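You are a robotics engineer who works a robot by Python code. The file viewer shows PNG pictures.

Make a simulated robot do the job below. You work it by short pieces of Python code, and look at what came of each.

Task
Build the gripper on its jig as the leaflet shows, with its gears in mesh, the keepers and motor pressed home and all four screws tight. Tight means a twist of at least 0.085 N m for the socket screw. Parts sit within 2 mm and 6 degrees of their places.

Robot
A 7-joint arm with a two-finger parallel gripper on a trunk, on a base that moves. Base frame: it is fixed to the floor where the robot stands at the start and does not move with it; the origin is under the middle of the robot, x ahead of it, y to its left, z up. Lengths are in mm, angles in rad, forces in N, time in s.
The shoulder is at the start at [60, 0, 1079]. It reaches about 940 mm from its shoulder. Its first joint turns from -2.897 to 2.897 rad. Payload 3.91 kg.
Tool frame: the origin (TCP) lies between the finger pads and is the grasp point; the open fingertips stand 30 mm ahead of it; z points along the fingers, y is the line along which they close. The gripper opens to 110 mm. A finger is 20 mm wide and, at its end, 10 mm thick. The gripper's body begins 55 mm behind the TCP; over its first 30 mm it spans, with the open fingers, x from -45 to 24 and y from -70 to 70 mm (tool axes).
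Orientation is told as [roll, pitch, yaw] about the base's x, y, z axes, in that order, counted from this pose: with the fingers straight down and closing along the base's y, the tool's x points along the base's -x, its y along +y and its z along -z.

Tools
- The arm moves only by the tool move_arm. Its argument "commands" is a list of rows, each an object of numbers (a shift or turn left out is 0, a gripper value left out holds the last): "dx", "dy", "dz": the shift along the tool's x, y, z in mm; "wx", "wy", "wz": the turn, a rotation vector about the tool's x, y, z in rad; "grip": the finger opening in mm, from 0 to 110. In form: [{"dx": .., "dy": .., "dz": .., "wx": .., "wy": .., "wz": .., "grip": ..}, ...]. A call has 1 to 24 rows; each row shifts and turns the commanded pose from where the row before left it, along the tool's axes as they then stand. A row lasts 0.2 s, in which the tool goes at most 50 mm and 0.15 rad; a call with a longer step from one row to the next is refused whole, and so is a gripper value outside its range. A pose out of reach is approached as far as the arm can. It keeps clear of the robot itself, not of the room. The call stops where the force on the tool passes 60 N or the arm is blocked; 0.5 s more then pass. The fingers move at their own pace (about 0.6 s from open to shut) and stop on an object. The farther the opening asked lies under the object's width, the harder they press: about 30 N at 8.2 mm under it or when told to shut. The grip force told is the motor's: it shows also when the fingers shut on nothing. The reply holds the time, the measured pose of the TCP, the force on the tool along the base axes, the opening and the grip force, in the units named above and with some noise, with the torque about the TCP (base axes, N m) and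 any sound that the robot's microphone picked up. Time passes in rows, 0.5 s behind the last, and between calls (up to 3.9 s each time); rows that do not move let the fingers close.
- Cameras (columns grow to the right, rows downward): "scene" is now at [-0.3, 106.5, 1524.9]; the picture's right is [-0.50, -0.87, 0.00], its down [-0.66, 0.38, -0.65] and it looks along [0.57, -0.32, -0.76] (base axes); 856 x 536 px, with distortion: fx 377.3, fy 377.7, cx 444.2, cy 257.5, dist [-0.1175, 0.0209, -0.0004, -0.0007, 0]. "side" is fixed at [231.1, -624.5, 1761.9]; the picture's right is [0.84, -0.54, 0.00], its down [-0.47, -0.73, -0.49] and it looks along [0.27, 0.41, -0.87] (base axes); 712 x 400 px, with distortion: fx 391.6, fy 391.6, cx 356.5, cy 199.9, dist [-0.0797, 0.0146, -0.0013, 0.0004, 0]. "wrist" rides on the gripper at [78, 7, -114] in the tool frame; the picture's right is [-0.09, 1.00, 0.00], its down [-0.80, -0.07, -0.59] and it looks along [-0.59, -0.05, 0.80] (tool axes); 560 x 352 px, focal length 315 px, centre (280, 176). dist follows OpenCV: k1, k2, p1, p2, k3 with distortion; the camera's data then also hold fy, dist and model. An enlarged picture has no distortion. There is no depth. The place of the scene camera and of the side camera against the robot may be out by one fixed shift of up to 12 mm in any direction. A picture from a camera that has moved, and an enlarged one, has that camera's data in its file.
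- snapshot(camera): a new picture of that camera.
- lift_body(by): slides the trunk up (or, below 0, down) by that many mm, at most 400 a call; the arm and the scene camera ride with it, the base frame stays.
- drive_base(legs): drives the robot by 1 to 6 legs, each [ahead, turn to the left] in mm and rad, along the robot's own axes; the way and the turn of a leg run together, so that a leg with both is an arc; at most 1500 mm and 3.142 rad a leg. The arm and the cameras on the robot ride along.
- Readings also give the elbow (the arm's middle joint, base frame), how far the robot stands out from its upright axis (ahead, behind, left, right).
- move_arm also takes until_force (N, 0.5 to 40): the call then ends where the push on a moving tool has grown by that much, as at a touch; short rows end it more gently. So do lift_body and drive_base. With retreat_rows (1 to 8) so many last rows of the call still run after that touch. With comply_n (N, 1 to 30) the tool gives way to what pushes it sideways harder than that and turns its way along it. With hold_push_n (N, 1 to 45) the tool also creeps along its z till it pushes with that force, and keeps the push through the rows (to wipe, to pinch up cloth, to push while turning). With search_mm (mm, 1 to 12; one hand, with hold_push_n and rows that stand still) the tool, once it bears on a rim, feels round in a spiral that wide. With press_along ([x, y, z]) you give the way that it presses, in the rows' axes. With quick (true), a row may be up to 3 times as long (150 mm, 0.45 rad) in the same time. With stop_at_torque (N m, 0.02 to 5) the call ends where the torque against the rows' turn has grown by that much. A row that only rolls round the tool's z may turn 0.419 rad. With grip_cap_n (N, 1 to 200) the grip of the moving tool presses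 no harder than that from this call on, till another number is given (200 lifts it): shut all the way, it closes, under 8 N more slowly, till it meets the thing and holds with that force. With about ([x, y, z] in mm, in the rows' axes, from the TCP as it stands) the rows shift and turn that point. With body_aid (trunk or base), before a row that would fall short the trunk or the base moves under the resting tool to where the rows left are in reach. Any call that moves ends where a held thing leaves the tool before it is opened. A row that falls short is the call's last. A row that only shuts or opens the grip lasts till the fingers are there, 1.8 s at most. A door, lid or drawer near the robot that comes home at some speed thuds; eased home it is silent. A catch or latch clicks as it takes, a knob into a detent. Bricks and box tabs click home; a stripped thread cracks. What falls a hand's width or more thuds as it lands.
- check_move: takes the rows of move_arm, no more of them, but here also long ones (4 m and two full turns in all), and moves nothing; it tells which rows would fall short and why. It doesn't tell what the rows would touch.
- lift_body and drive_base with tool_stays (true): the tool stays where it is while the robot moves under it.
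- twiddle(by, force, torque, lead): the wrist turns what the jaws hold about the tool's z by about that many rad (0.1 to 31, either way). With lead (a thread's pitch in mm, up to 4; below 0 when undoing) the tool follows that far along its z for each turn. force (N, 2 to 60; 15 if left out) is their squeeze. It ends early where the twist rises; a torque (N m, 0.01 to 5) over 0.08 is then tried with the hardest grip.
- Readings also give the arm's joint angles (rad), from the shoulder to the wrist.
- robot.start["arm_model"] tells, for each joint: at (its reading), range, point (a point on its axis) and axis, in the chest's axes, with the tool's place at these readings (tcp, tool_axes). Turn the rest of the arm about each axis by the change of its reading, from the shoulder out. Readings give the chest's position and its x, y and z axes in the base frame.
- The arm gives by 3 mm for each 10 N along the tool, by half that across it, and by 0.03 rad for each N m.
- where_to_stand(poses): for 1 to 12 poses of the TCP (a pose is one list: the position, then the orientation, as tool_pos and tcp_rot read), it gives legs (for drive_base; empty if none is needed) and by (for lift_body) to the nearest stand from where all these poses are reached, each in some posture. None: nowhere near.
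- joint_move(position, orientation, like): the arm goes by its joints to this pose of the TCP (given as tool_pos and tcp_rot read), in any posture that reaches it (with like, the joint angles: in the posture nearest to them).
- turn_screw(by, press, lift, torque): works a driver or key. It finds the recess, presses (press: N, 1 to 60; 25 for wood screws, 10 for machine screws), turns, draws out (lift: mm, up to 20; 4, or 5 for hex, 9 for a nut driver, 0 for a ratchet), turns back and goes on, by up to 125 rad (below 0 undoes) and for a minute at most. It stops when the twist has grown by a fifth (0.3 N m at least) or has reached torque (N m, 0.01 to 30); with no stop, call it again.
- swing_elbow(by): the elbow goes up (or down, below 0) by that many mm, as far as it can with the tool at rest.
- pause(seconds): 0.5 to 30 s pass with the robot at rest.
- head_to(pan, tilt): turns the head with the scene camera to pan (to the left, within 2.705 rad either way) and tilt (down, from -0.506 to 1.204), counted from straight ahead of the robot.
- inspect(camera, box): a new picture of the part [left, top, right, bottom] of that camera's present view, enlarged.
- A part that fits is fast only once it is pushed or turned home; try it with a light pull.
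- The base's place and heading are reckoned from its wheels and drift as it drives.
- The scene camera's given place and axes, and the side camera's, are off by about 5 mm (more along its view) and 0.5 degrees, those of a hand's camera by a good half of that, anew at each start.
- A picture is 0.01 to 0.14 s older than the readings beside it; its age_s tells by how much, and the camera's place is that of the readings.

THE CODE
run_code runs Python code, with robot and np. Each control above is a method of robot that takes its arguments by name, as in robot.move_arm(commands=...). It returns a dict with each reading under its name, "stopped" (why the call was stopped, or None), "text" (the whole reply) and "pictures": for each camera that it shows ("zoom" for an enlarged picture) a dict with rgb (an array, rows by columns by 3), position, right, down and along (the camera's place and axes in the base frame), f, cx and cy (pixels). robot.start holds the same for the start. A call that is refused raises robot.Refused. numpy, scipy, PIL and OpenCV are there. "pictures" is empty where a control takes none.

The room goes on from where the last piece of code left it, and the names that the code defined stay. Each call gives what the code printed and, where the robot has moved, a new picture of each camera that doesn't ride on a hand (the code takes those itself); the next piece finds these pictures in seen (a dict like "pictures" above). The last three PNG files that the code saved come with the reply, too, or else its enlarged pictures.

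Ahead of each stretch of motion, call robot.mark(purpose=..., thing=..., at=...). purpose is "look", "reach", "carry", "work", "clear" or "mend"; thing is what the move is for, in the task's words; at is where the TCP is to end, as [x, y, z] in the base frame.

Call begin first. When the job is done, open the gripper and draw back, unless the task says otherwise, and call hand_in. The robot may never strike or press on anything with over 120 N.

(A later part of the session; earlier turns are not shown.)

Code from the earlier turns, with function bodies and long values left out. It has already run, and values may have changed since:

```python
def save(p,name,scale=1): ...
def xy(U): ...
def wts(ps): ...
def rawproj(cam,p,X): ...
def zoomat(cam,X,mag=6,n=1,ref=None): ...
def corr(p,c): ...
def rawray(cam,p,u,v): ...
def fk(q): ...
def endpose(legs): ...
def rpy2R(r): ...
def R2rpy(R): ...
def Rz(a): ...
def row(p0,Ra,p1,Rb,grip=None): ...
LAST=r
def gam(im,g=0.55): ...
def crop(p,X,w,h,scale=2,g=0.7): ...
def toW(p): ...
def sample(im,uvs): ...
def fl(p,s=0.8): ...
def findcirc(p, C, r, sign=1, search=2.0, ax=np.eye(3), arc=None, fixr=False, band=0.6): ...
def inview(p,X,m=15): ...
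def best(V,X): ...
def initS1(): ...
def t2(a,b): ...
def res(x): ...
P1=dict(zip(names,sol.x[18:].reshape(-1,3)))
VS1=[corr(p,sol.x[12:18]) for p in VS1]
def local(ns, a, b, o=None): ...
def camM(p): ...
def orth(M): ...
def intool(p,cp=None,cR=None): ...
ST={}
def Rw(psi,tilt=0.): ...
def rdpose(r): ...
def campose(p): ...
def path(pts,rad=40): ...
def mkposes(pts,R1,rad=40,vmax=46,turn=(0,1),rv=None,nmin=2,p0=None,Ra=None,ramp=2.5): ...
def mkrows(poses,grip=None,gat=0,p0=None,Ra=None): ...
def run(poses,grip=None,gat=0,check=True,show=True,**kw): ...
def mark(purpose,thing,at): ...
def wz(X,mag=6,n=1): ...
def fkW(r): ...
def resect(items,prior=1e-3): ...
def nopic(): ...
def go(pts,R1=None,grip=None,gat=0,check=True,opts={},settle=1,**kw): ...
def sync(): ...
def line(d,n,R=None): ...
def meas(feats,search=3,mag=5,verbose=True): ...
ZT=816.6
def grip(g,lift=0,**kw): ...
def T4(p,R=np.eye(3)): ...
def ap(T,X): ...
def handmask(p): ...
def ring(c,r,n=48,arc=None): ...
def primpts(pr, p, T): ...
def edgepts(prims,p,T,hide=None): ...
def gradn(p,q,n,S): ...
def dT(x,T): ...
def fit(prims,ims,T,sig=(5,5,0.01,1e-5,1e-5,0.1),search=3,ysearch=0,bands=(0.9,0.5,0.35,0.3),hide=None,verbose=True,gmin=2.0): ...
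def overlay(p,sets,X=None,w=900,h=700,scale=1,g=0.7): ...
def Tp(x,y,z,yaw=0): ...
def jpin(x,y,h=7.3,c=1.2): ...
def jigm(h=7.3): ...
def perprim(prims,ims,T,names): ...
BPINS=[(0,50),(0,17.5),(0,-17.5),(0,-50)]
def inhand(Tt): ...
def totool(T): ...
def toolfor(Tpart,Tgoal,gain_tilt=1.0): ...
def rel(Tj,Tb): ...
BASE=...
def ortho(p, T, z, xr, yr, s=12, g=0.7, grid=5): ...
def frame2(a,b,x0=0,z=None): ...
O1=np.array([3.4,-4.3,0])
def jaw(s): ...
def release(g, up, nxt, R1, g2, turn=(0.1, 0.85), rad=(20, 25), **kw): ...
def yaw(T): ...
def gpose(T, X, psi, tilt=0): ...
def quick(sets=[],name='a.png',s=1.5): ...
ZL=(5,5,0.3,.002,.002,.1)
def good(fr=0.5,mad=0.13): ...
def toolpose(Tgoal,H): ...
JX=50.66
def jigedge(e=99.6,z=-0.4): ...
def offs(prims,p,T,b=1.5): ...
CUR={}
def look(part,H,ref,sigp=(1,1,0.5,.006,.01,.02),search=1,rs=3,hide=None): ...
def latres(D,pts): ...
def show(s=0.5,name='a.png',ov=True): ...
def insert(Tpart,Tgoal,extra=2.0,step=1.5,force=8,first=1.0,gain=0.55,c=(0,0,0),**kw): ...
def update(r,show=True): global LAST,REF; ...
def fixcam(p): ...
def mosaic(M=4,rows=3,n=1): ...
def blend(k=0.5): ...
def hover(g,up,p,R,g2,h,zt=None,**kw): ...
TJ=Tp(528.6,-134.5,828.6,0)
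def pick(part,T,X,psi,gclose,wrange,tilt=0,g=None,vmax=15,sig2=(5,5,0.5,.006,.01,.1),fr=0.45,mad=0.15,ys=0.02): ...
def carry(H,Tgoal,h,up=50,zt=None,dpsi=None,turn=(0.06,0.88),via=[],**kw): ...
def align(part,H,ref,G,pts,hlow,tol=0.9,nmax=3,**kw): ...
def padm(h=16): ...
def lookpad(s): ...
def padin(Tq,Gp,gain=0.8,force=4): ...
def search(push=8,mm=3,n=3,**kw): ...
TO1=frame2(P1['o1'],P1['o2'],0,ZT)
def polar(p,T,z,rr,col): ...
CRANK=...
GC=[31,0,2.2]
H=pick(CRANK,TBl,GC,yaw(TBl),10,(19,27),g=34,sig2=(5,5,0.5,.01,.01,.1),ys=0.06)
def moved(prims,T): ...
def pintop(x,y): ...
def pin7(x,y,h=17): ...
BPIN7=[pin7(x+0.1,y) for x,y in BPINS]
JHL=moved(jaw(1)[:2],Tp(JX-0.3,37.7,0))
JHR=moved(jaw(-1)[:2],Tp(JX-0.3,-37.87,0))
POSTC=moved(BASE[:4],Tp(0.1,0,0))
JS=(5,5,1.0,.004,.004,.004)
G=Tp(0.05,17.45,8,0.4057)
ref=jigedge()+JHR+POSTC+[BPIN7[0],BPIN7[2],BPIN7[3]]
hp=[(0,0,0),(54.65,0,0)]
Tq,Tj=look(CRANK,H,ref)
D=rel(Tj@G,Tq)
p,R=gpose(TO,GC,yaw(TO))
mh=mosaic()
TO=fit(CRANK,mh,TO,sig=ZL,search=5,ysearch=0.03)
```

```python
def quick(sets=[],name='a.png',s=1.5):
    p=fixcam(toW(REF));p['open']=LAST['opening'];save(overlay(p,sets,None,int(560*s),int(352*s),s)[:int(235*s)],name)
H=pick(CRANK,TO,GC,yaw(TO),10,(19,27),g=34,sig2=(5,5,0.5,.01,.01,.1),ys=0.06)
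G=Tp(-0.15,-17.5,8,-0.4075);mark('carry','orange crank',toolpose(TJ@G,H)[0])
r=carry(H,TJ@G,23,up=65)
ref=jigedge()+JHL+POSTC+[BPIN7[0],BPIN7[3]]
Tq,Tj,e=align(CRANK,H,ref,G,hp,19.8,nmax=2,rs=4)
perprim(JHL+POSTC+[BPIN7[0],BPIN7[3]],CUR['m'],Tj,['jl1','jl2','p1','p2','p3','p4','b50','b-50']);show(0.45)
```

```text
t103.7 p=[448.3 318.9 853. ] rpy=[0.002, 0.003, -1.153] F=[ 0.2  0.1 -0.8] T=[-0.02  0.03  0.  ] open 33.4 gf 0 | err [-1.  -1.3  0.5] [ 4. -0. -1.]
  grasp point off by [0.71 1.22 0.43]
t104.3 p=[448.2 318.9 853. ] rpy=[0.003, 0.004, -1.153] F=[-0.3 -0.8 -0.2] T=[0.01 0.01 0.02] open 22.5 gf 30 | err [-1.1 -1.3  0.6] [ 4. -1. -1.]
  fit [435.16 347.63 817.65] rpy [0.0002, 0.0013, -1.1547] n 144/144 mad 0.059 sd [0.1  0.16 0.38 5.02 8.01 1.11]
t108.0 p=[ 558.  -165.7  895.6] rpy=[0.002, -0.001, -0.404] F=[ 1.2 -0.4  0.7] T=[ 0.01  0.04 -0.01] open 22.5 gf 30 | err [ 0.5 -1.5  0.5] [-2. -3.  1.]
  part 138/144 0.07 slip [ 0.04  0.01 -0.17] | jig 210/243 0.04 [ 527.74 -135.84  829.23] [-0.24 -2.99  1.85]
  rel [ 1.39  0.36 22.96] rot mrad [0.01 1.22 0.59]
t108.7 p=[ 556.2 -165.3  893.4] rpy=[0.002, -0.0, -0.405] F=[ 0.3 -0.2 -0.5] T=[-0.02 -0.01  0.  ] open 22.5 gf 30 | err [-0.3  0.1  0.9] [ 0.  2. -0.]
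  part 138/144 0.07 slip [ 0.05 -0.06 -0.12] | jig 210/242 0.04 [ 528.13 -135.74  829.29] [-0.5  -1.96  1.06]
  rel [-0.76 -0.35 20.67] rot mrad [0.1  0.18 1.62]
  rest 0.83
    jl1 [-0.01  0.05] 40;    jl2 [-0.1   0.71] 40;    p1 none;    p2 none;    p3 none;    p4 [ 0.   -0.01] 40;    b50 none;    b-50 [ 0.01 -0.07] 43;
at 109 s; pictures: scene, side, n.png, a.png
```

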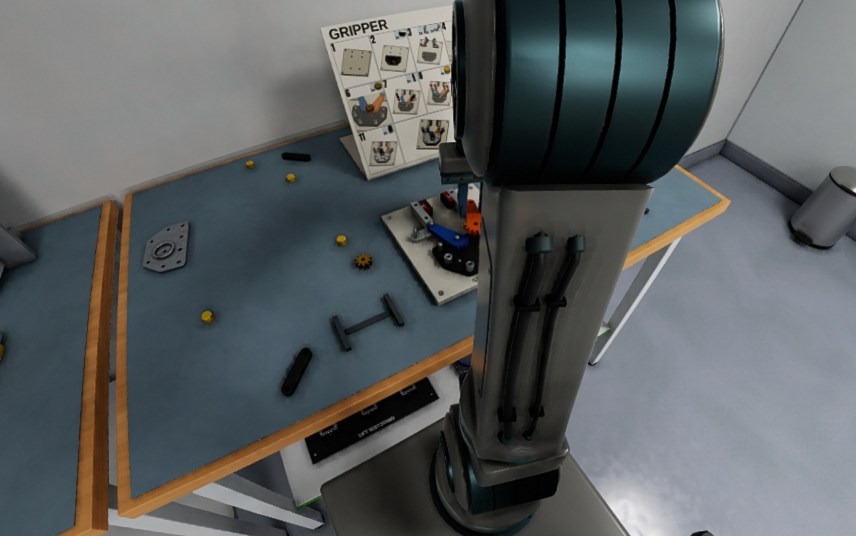

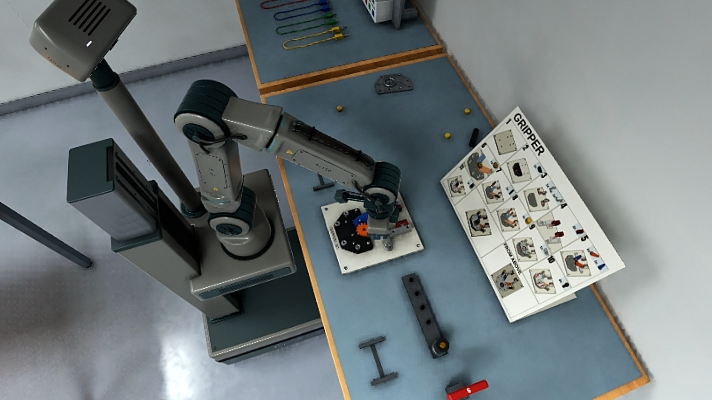

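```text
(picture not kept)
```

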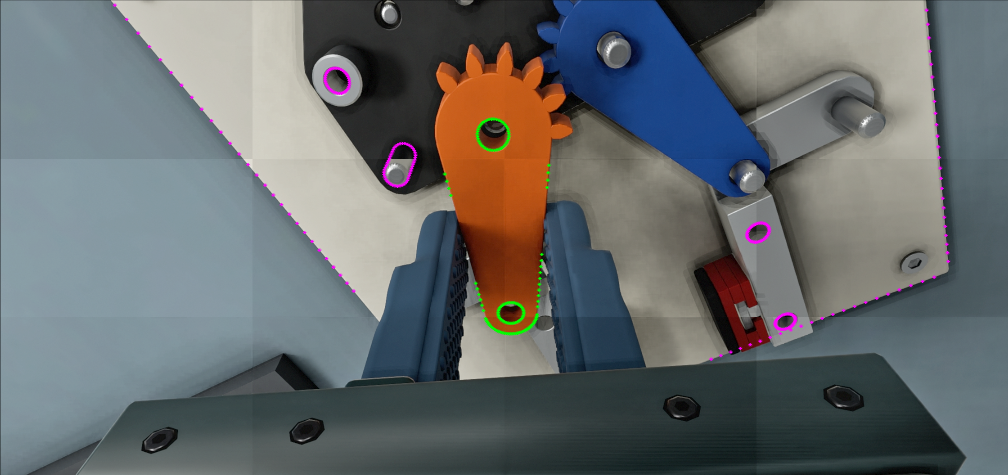

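```python
r=insert(Tq,Tj@G,c=(27,0,0),extra=1.5,step=1.8,force=6,gain=0.7)
Tq,Tj=look(CRANK,H,ref);D=rel(Tj@G,Tq);show(0.45,ov=False)
```

```text
t111.5 p=[ 556.5 -165.3  872.9] rpy=[0.002, -0.0, -0.405] F=[1.2 1.9 6. ] T=[ 0.06  0.06 -0.04] open 22.5 gf 30 | err [-0.3  0.1  1.7] [-0. -0.  1.]
   goal z 872.70 now 872.85
  part 125/144 0.07 slip [ 0.35 -0.02 -0.34] | jig 193/215 0.05 [ 527.95 -136.05  829.24] [-4.62 -4.85 -0.25]
  rel [-0.71  0.18  0.35] rot mrad [0.56 5.24 3.16]
at 112 s; pictures: scene, side, n.png, a.png
```

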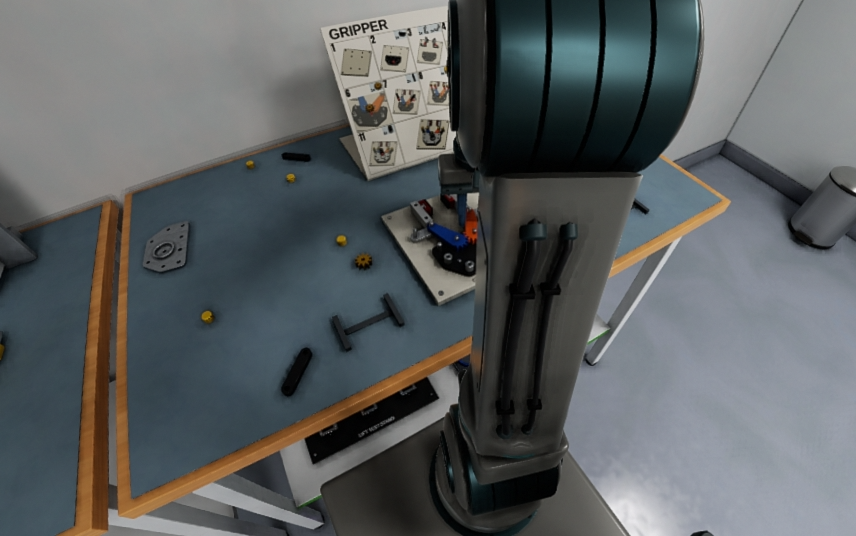

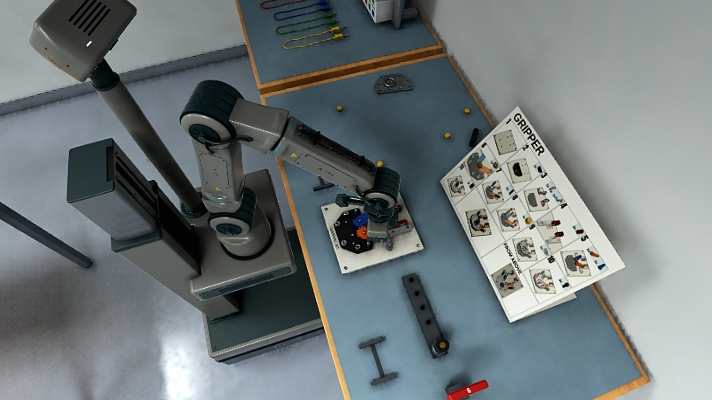

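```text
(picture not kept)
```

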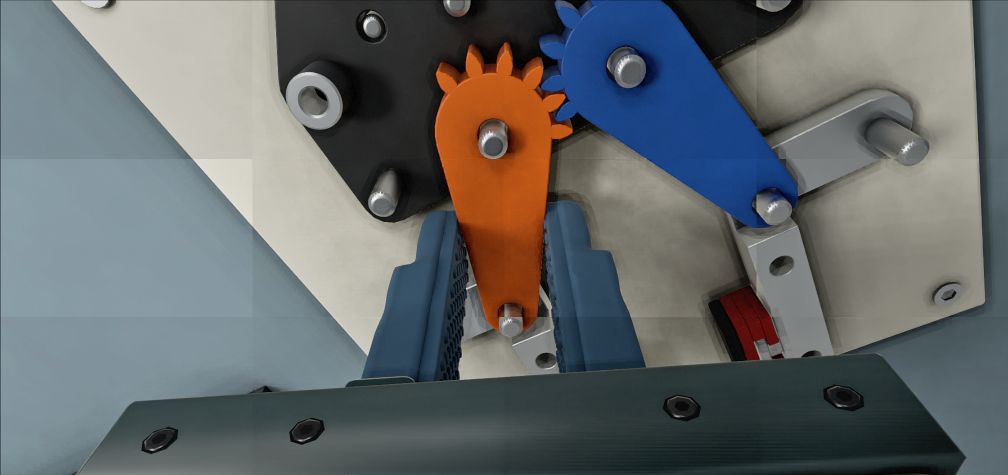

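```python
def gearm(N=10,prof=((10.2,1.62),(11.6,1.72),(12.8,1.45),(14.1,0.7)),z=12,teeth=None):
    pr=[]
    for a in (np.arange(N)*2*np.pi/N if teeth is None else teeth):
        T=Tp(0,0,z,a)
        pr.append(('poly',ap(T,[(r,-w,0) for r,w in prof]),0.6,0));pr.append(('poly',ap(T,[(r,w,0) for r,w in prof[::-1]]),0.6,0))
    return pr
GEAR=[('circ',(0,0,12),3.2,1)]+gearm()
def phase(p,C,N=10,rr=13.0,col=lambda v:v[:,0]+v[:,1]-v[:,2]):
    an,v=polar(p,Tp(*C),0,rr,col);return np.angle((v*np.exp(1j*N*an)).sum())/N
pg=VS1[9];ph=phase(pg,P1['gear']);print(np.degrees(ph))
TG1=fit(GEAR,pg,Tp(*P1['gear'][:2],ZT,ph),sig=ZL,search=0.5);TG=T4(O1)@TG1
# closing axis through two gaps: tool yaw = tooth angle (5 teeth apart are opposite, 90 deg is a gap)
print(np.degrees(yaw(TG)))
GG=[-3.5,0,4.0];p,R=gpose(TG,GG,yaw(TG))
ST['cp']=ST['p']+[0.3,0,-1.6]
mark('reach','pinion gear',p)
r=hover(32,45,p,R,42,22)
mh=mosaic();TG=fit(GEAR,mh,TG,sig=ZL,search=4,ysearch=0.04)
save(overlay(mh,[(GEAR,TG)],ap(TG,[0,0,12]),700,500,1.8),'a.png')
```

```text
17.804528949812887
  fit [576.88  37.29 816.68] rpy [-0.0002, -0.0006, 0.3113] n 160/160 mad 0.048 sd [0.19 0.05 0.3  1.93 1.91 1.87]
17.83739969269313
t114.6 p=[577.9  33.3 874.4] rpy=[0.002, 0.001, 0.309] F=[ 0.4  0.7 -0.3] T=[0.01 0.01 0.  ] open 42.6 gf 0 | err [ 1.7  1.6 -1.6] [ 1.  1. -2.]
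  fit [580.34  33.59 817.13] rpy [-0.0002, -0.0013, 0.3106] n 160/160 mad 0.097 sd [0.14 0.05 0.28 1.97 1.97 2.33]
at 115 s; pictures: scene, side, n.png, a.png
```

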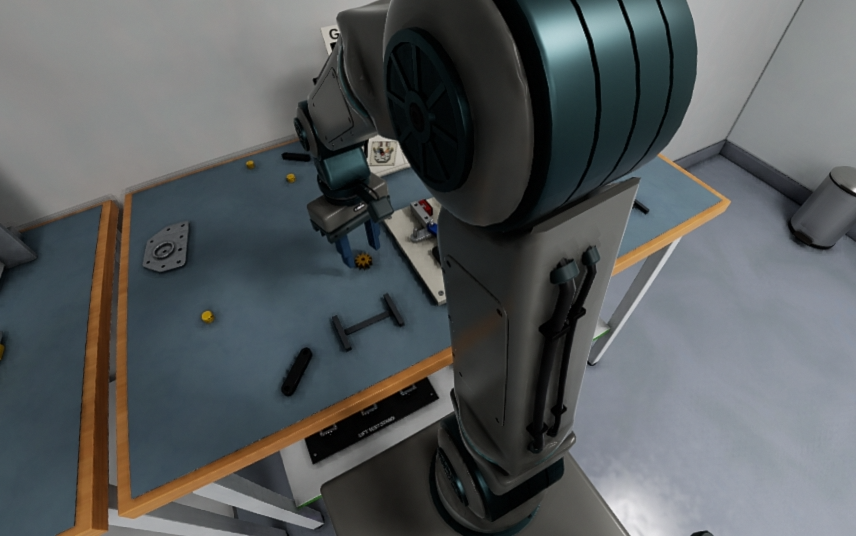

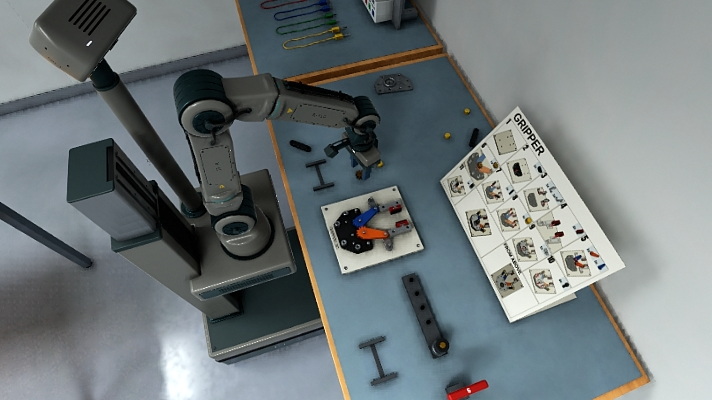

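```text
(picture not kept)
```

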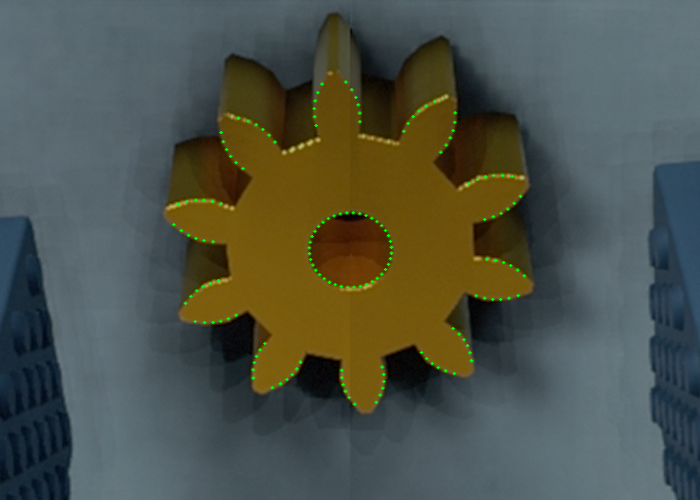

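```python
H=pick(GEAR,TG,GG,yaw(TG),16,(25,30),g=38,sig2=(5,5,0.4,.005,.005,.1),ys=0.06,mad=0.2);print(H)
G=Tp(-29.25-0.2,-10.8,8,np.radians(5.1));mark('carry','pinion gear',toolpose(TJ@G,H)[0])
r=carry(H,TJ@G,16,up=60)
ref=BASE[:6]
Tq,Tj=look(GEAR,H,ref,sigp=(1,1,0.3,.004,.004,.02),rs=4)
G=Tp(-29.25,-10.8,8,np.radians(5.1));rel(Tj@G,Tq)
OT=np.radians([88,113.5,139.3,165,190.7,216.5]);BT=np.radians([130.5,156.2,182,207.7,233.4,259])
CP=((15,1.75),(16.6,1.8),(17.8,1.5),(19.1,0.8))
ORA=gearm(prof=CP,z=10,teeth=OT)+CRANK[2:4];BLU=gearm(prof=CP,z=10,teeth=BT)+CRANK[2:4]
TOb=fit(ORA,mh if False else CUR['m'],Tj@Tp(0,-17.5,8,-0.409),sig=(1,1,0.1,.001,.001,.02),search=0.7);rel(Tj@Tp(0,-17.5,8,-0.409),TOb)
save(overlay(CUR['m'],[(GEAR,Tq),(ref,Tj),(ORA,TOb)],None,1400,660,0.625),'a.png')
```

```text
t115.7 p=[576.3  32.4 854.2] rpy=[-0.004, -0.006, 0.308] F=[ 0.5  0.9 -0.3] T=[0.   0.02 0.02] open 37.1 gf 0 | err [ 0.1  0.1 -0.2] [-2. -7. -2.]
  grasp point off by [ 1.13  0.19 -0.68]
t116.3 p=[576.3  32.4 854.3] rpy=[-0.004, -0.006, 0.309] F=[-0.5  0.3  0.2] T=[ 0.01 -0.01 -0.02] open 27.0 gf 30 | err [ 0.   0.1 -0.1] [-2. -7. -2.]
  fit [579.55  33.02 818.06] rpy [-0.0004, -0.006, 0.3121] n 139/139 mad 0.057 sd [0.21 0.07 0.33 4.46 4.12 2.2 ]
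[[-1.    0.   -0.   -3.06]
 [ 0.    1.   -0.   -0.24]
 [ 0.   -0.   -1.   36.26]
 [ 0.    0.    0.    1.  ]]
t118.3 p=[ 494.5 -145.3  887.5] rpy=[-0.0, -0.002, 0.087] F=[ 0.1  0.7 -0.9] T=[-0.01  0.04 -0.02] open 27.0 gf 30 | err [-1.6 -0.2 -1.3] [ 4. -1.  2.]
  part 136/139 0.07 slip [ 0.02  0.   -0.11] | jig 222/225 0.04 [ 528.43 -134.98  828.87] [-0.91  0.6   0.68]
  rel [-1.58  0.62 14.5 ] rot mrad [ 4.96 -2.39  1.32]
  fit [ 528.36 -152.34  836.88] rpy [-0.0011, 0.0003, -0.4021] n 50/75 mad 0.040 sd [0.09 0.06 0.1  1.   0.99 2.84]
  rel [-0.13  0.09 -0.01] rot mrad [-0.06  0.07  6.18]
at 118 s; pictures: scene, side, n.png, a.png
```

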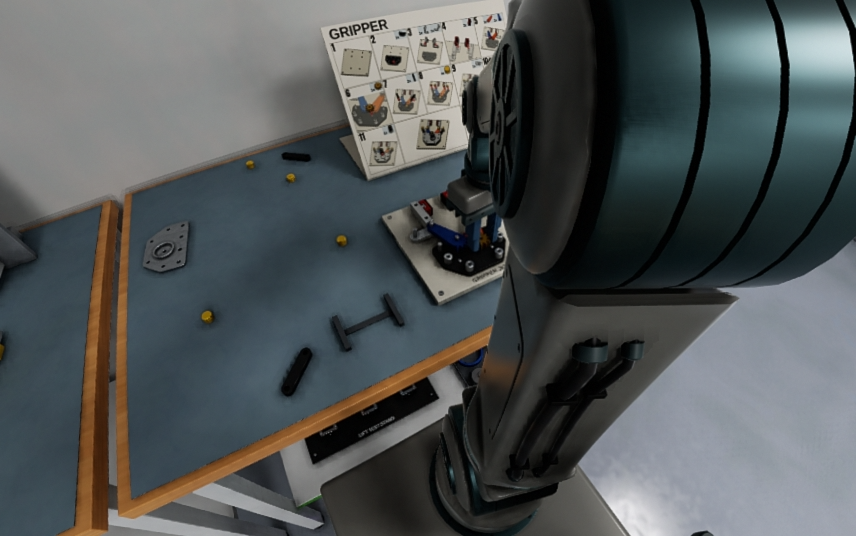

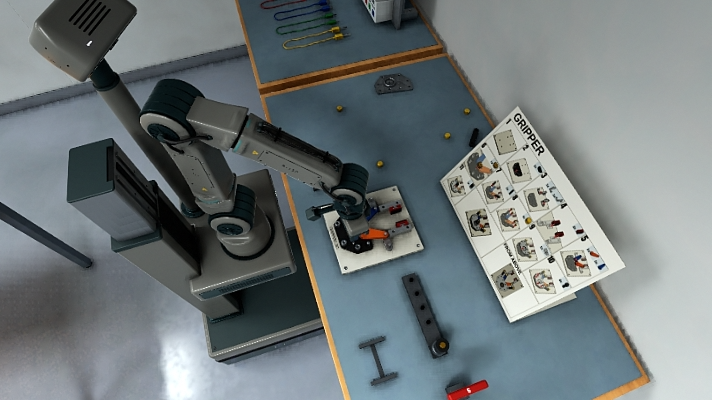

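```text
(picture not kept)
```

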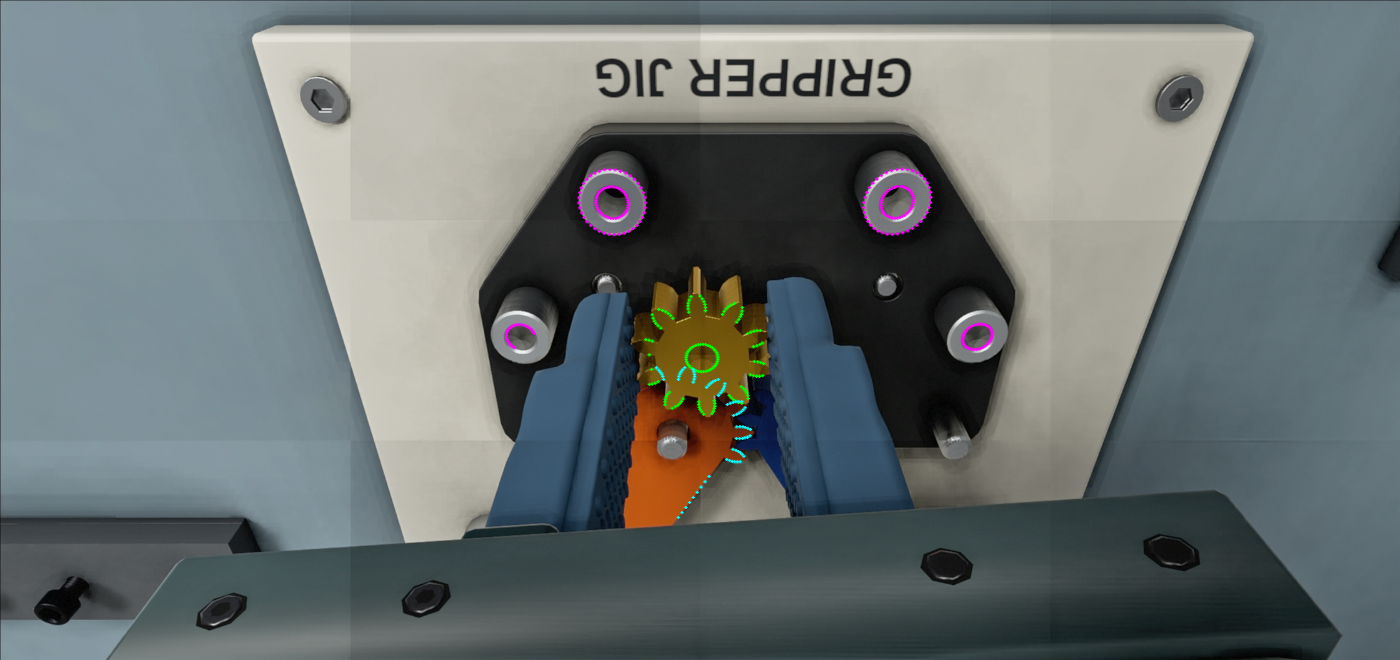

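```python
sync();p=ST['p'].copy()
off=[(0.5,-0.3,-1),(0.9,-0.45,-2.3),(0.9,-0.45,-3.5),(0.9,-0.45,-4.6),(1.0,-0.45,-5.8),(1.3,-0.5,-7),(1.4,-0.5,-8.2)]+[(1.4,-0.5,-z) for z in np.arange(9.4,16.5,1.3)]
r=run([(p+o,ST['R']) for o in off],check=False,until_force=5);sync()
Tq,Tj=look(GEAR,H,ref,sigp=(1,1,0.3,.004,.004,.02),rs=3);D=rel(Tj@G,Tq)
save(overlay(CUR['m'],[],ap(Tq,[5,0,12]),900,600,1.2),'a.png')
```

```text
t121.2 p=[ 496.4 -145.7  877.8] rpy=[-0.0, -0.003, 0.087] F=[ 0.2  0.6 -1.2] T=[ 0.02 -0.   -0.03] open 27.0 gf 30 | err [0.5 0.1 6.2] [-0. -1.  0.]
   >> ['stopped in row 12: the force on the tool changed by as much as was asked']
  part 138/139 0.05 slip [ 0.07 -0.01 -0.17] | jig 216/219 0.03 [ 528.76 -134.75  829.15] [-1.47 -0.07  3.78]
  rel [-0.07 -0.03  4.54] rot mrad [ 5.22 -4.66 -0.91]
at 121 s; pictures: scene, side, n.png, a.png
```

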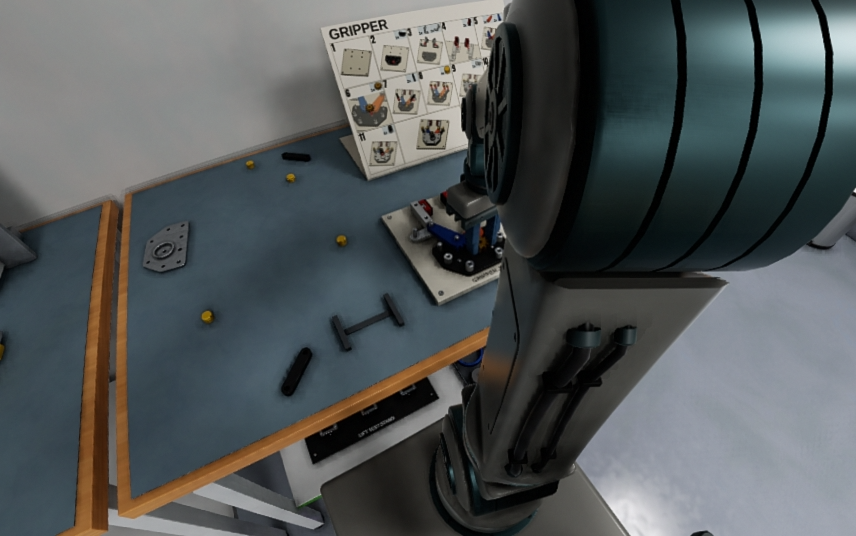

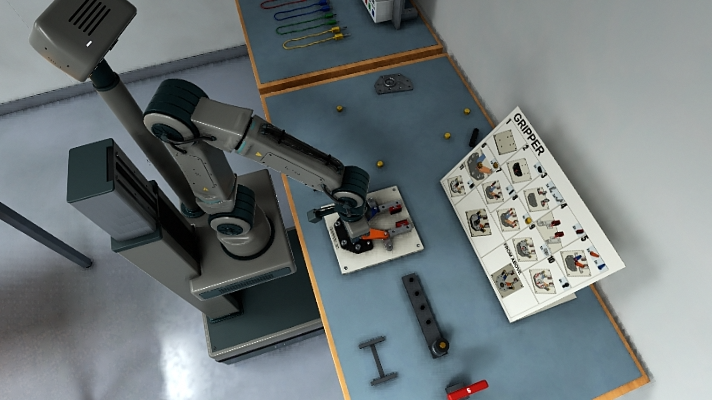

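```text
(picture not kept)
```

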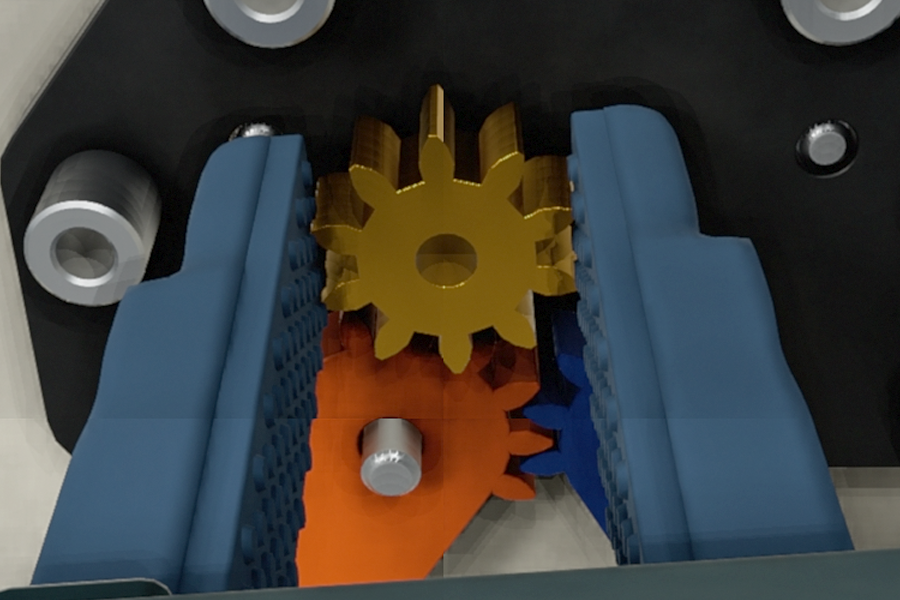

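```python
r=search(8,2.5)
Tq,Tj=look(GEAR,H,ref,sigp=(1,1,0.3,.004,.004,.02),rs=3);D=rel(Tj@G,Tq)
save(overlay(CUR['m'],[],ap(Tq,[5,0,12]),900,600,1.2),'a.png')
```

```text
t127.7 p=[ 494.3 -146.7  873.4] rpy=[-0.002, -0.018, 0.087] F=[3.2 2.7 0.7] T=[ 0.08 -0.11 -0.01] open 27.0 gf 30 | err [-2.1 -1.  -4.4] [ -0. -15.  -1.]
   >> ['the tool went since the first touch: [-2.0, 0.3, -0.1]', 'stopped in row 3: it sank and bears again, or is held from two sides; the commanded pose is now the measured one']
  part 138/139 0.05 slip [-0.23 -0.02 -0.14] | jig 206/217 0.04 [ 528.   -135.7   828.48] [-1.1   0.54  0.15]
  rel [-0.51 -0.1   0.84] rot mrad [  2.97 -17.81   0.5 ]
at 128 s; pictures: scene, side, n.png, a.png
```

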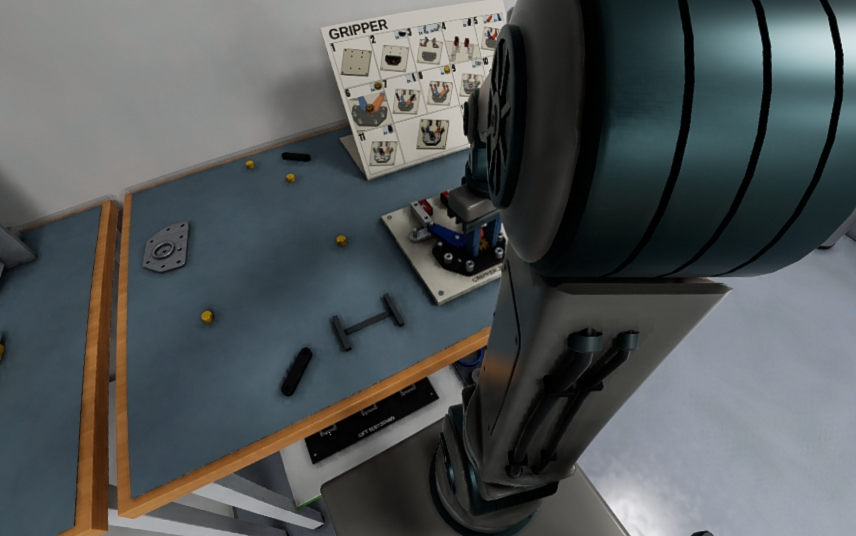

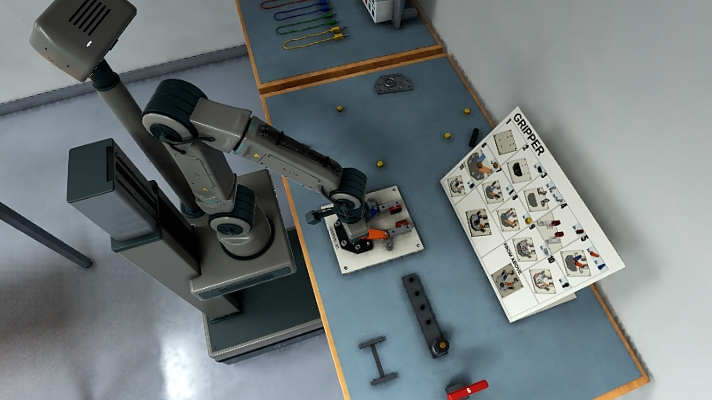

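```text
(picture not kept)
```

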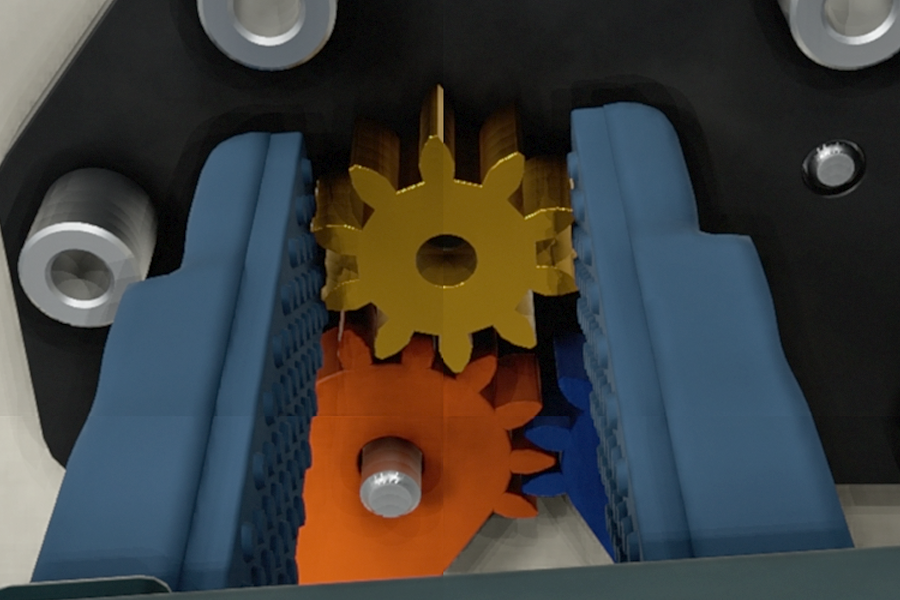

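```python
LH=np.vstack([ring((x,0,z),8,40)[0] for x in(0,54.65) for z in(0,9.7)])
LINK=[('circ',(0,0,10),3.9,0),('circ',(54.65,0,10),3.9,0),('hull',LH,0,1),('hull',LH,0,1)]
TLn=T4(O1)@frame2(P1['lN1'],P1['lN2'],0,ZT);GK=[27.3,0,2.2]
p,R=gpose(TLn,GK,yaw(TLn))
mark('reach','near link',p)
r=hover(35,48,p,R,32,20)
mh=mosaic();TLn=fit(LINK,mh,TLn,sig=ZL,search=4,ysearch=0.03);print(offs(LINK,mh,TLn,0.8));quick([(LINK,TLn)])
```

```text
t131.2 p=[437.2 187.9 872.3] rpy=[-0.002, 0.003, -0.758] F=[ 0.1 -1.5 -0.3] T=[ 0.   -0.01 -0.01] open 32.0 gf 0 | err [-3.   0.1  0.2] [ 1.  3. -2.]
  fit [420.26 205.01 816.61] rpy [0.0002, -0.0013, -0.7552] n 172/176 mad 0.089 sd [0.06 0.07 0.18 1.84 1.8  1.09]
[(0.08, 40, 19), (0.05, 40, 13), (-0.11, 48, 23), (-0.11, 48, 23)]
at 131 s; pictures: scene, side, n.png, a.png
```

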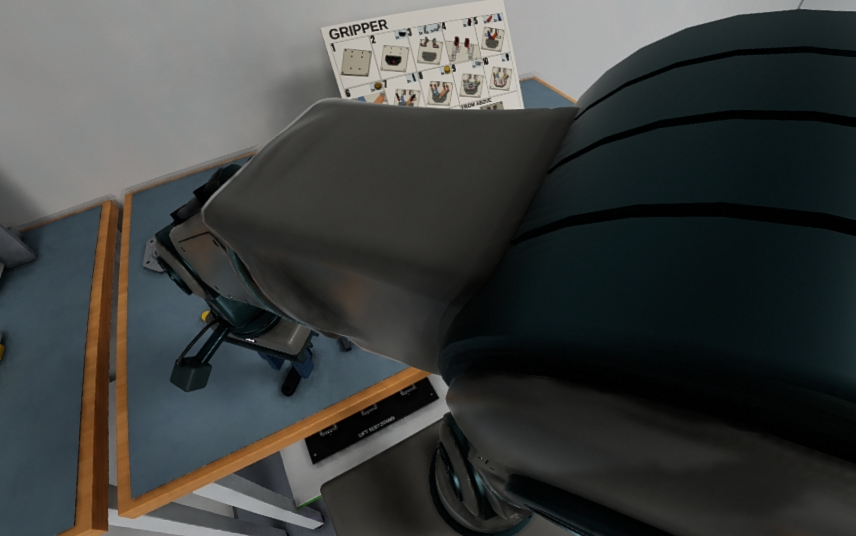

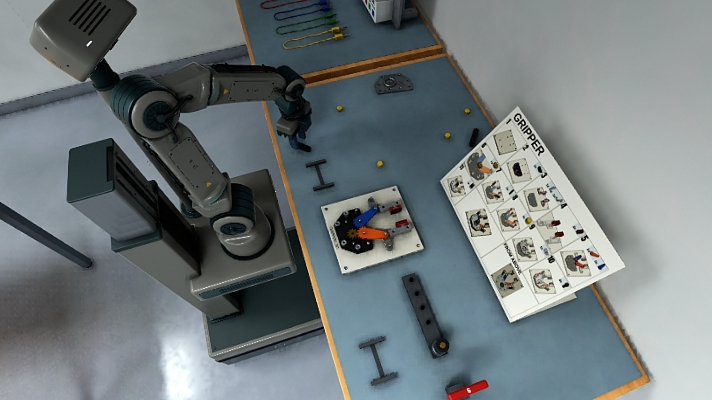

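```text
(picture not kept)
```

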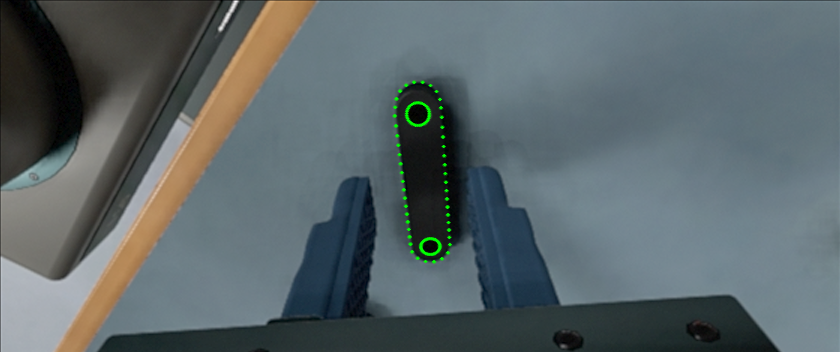

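```python
GK=[27.3,0,4.8]
H=pick(LINK,TLn,GK,yaw(TLn),4,(13,17),g=28,sig2=(5,5,0.4,.005,.005,.1),ys=0.03,mad=0.2);print(H)
G=Tp(-0.1,-50,8,-0.408);mark('carry','near link',toolpose(TJ@G,H)[0])
r=carry(H,TJ@G,23,up=65)
ORAJ=moved(ORA,Tp(-0.1,-17.4,8,-0.403));BLUJ=moved(BLU,Tp(-0.1,17.4,8,0.405))
ref=jigedge()+JHL+JHR+POSTC+ORAJ
def lookH(part,H,ref,**kw):
    kw.setdefault('sigp',(0.3,0.3,0.3,.003,.004,.005));return look(part,H,ref,**kw)
Tq,Tj=lookH(LINK,H,ref,rs=4);rel(Tj@G,Tq);show(0.55)
```

```text
t132.0 p=[439.7 187.3 855.4] rpy=[-0.002, 0.003, -0.756] F=[-0.1 -0.3 -0.7] T=[-0.01 -0.01  0.  ] open 27.9 gf 0 | err [0.1 0.4 0.6] [ 1.  4. -1.]
  grasp point off by [-0.49 -0.89  0.35]
t132.6 p=[439.7 187.6 855.2] rpy=[-0.002, 0.003, -0.756] F=[-0.2 -0.6  0. ] T=[ 0.03 -0.01  0.  ] open 15.4 gf 30 | err [0.1 0.8 0.4] [ 1.  3. -1.]
  fit [420.47 205.05 816.96] rpy [0.0004, -0.0062, -0.7536] n 124/132 mad 0.061 sd [0.07 0.09 0.24 3.8  3.56 1.17]
[[-1.    0.    0.01 25.81]
 [ 0.    1.   -0.   -0.43]
 [-0.01 -0.   -1.   38.29]
 [ 0.    0.    0.    1.  ]]
t135.8 p=[ 554.3 -192.2  898.1] rpy=[-0.003, 0.006, -0.407] F=[-0.2  0.9 -0.2] T=[-0.01  0.02  0.  ] open 15.4 gf 30 | err [1.6 2.3 0.4] [-2. -2.  3.]
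  part 116/132 0.06 slip [0.04 0.07 0.05] | jig 236/264 0.11 [ 528.48 -135.88  828.95] [ 2.02 -5.8   2.61]
  rel [ 0.21  4.07 23.06] rot mrad [-5.15  0.57  0.19]
at 136 s; pictures: scene, side, n.png, a.png
```

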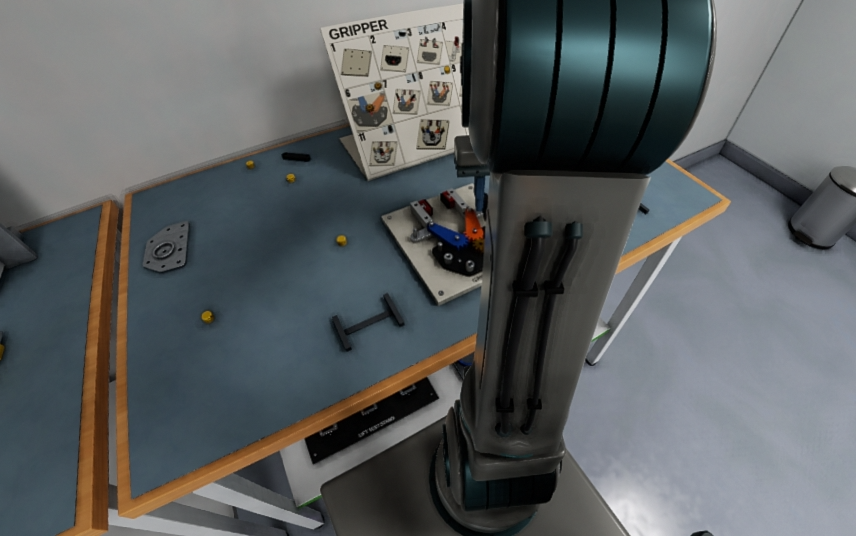

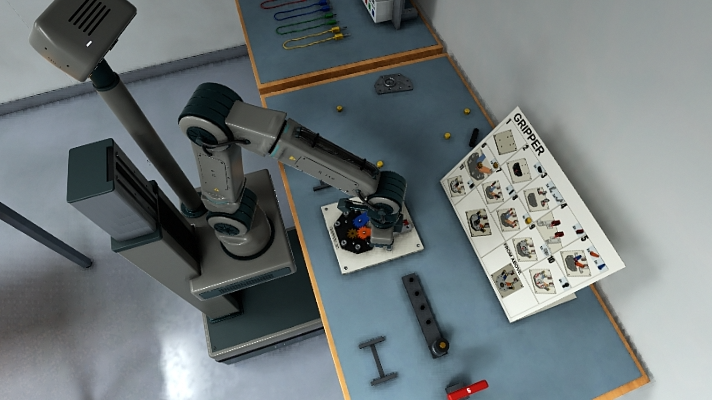

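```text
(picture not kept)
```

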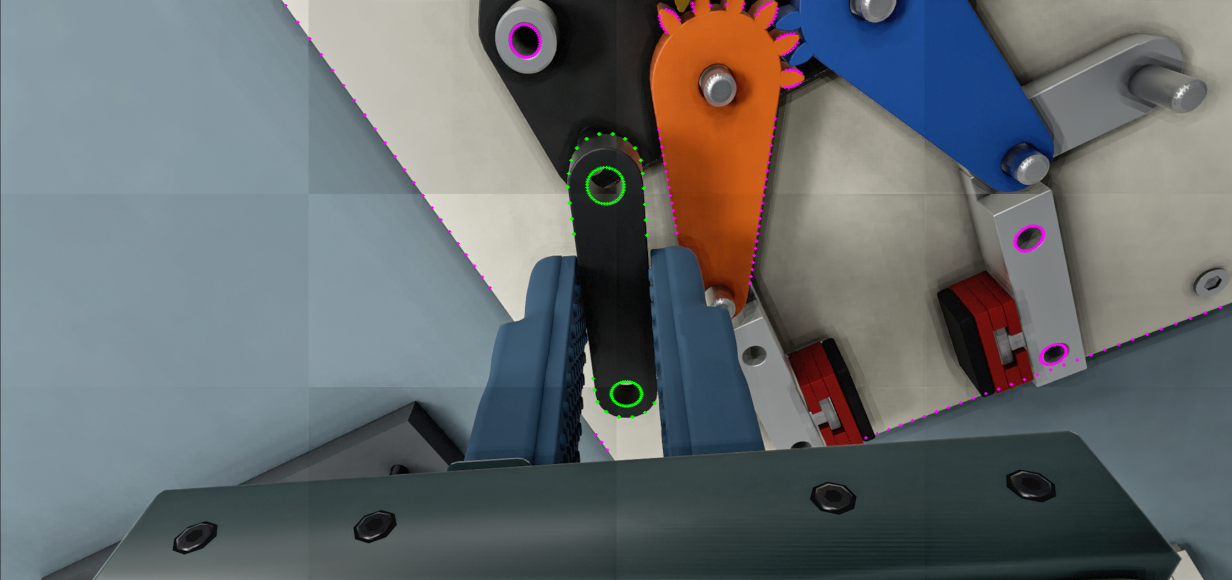

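```python
p,R=toolfor(Tq,Tj@G@Tp(0,0,20));blend(0.55)
r=go([p],R,vmax=5,check=False)
Tq,Tj=lookH(LINK,H,ref);D=rel(Tj@G,Tq);e=latres(D,hp);print(e)
assert e<1.5
r=insert(Tq,Tj@G@Tp(0,0,5.2),c=(27,0,0),extra=0,step=1.8,force=5,gain=0.7)
Tq,Tj=lookH(LINK,H,ref);D=rel(Tj@G,Tq);show(0.45,ov=False)
```

```text
t136.7 p=[ 553.  -196.3  895. ] rpy=[-0.003, 0.008, -0.408] F=[ 0.2  0.1 -0.9] T=[-0.05 -0.   -0.01] open 15.4 gf 30 | err [ 0.6 -0.3 -0.1] [-3.  3. -0.]
  part 116/132 0.05 slip [-0.02  0.07  0.09] | jig 231/261 0.09 [ 527.89 -136.2   828.6 ] [ 2.63 -5.14  2.63]
  rel [ 1.07  0.37 20.3 ] rot mrad [-4.87  1.65 -0.47]
1.131987546003932
t138.9 p=[ 552.8 -195.9  879.8] rpy=[-0.002, 0.008, -0.408] F=[-0.8  0.5 -0.9] T=[ 0.02 -0.01  0.  ] open 15.4 gf 30 | err [ 0.5  0.3 -0.1] [ 0.  0. -0.]
   goal z 879.90 now 879.79
  part 100/132 0.06 slip [-0.06  0.06  0.04] | jig 217/254 0.08 [ 527.94 -135.53  828.58] [ 1.77 -5.3   3.46]
  rel [ 0.86 -0.16  5.16] rot mrad [-4.08  2.25 -0.56]
at 139 s; pictures: scene, side, n.png, a.png
```

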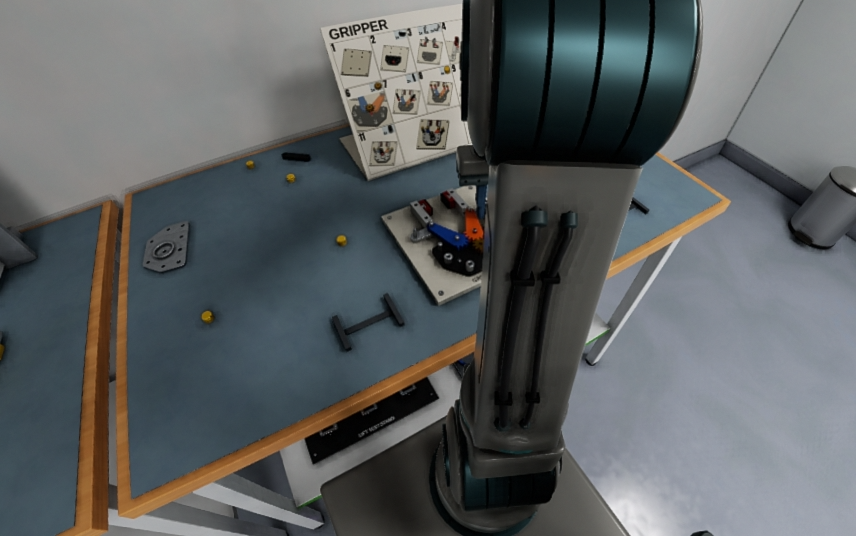

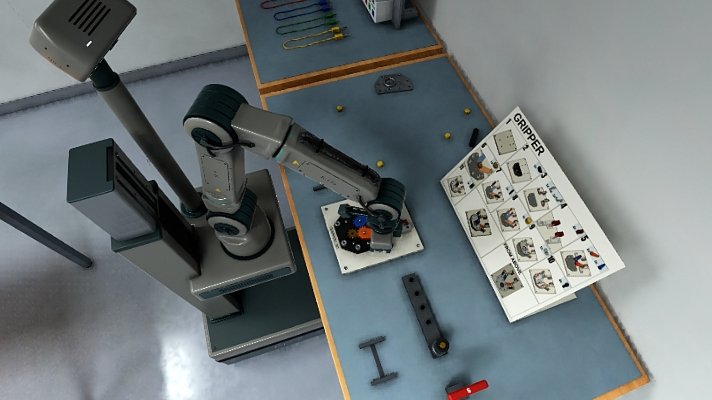

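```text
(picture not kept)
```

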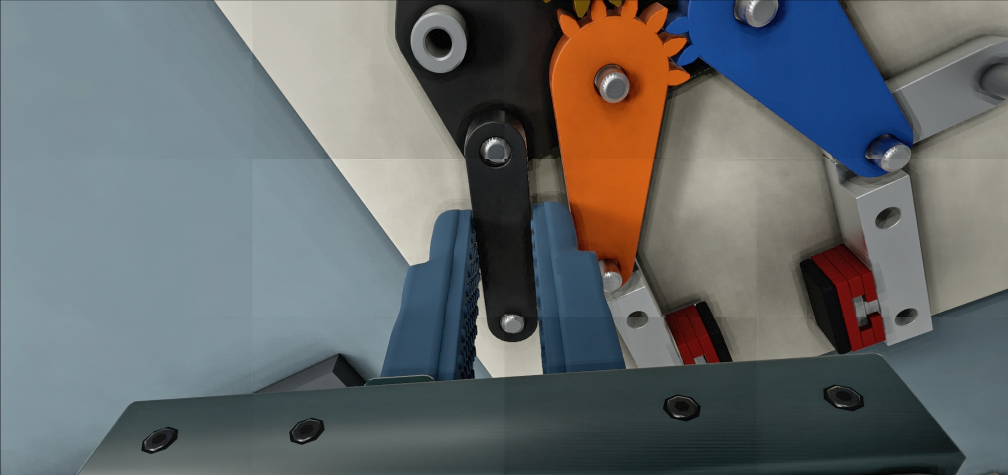

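```python
mark('clear','near link',ST['p']+[0,0,120])
r=grip(22)
mh=CUR['m']=mosaic();Tj=fit(ref,mh,Tj,sig=JS,search=1,verbose=False)
Tl=fit(LINK,mh,Tj@G@Tp(0.3,0,0),sig=(1,1,2,.01,.02,.02),search=1);rel(Tj@G,Tl);CUR.update(Tq=Tl,Tj=Tj);show(0.45)
D=np.linalg.inv(Tj@G)@Tl
if D[2,3]<1.2:
    r=robot.lift_body(by=120);ST['cp']=ST['cp']+[0,0,120];update(r);print(r['trunk travel left (down, up)'])
```

```text
t139.7 p=[ 552.6 -195.8  880.5] rpy=[-0.003, 0.008, -0.408] F=[ 0.2 -1.6  0. ] T=[-0.02  0.03  0.  ] open 22.2 gf 0 | err [-0.1  0.1  0.7] [-1.  0. -0.]
  fit [ 529.48 -185.13  834.93] rpy [0.0082, -0.0124, -0.4141] n 142/176 mad 0.064 sd [0.21 0.14 0.52 9.   6.69 1.11]
  rel [ 0.94 -0.02 -1.49] rot mrad [  2.4  -11.91  -9.03]
t141.7 p=[ 552.9 -195.6  998.9] rpy=[-0.003, 0.008, -0.408] F=[-0.7 -0.1  0.4] T=[ 0.03  0.03 -0.02] open 22.8 gf 0 | err [ 0.1  0.4 -0.9] [-0.  0.  0.]
[-429.0, 181.0]
at 142 s; pictures: scene, side, n.png, a.png
```

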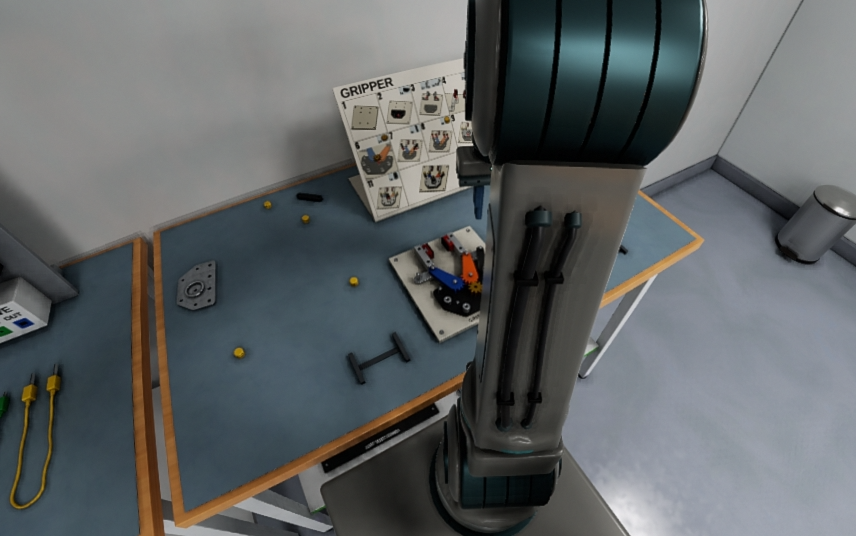

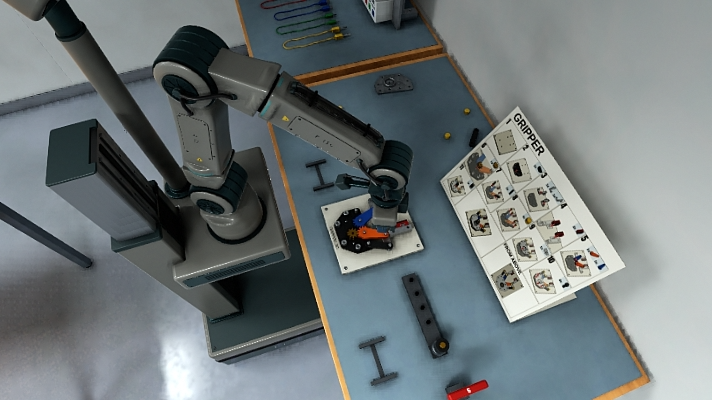

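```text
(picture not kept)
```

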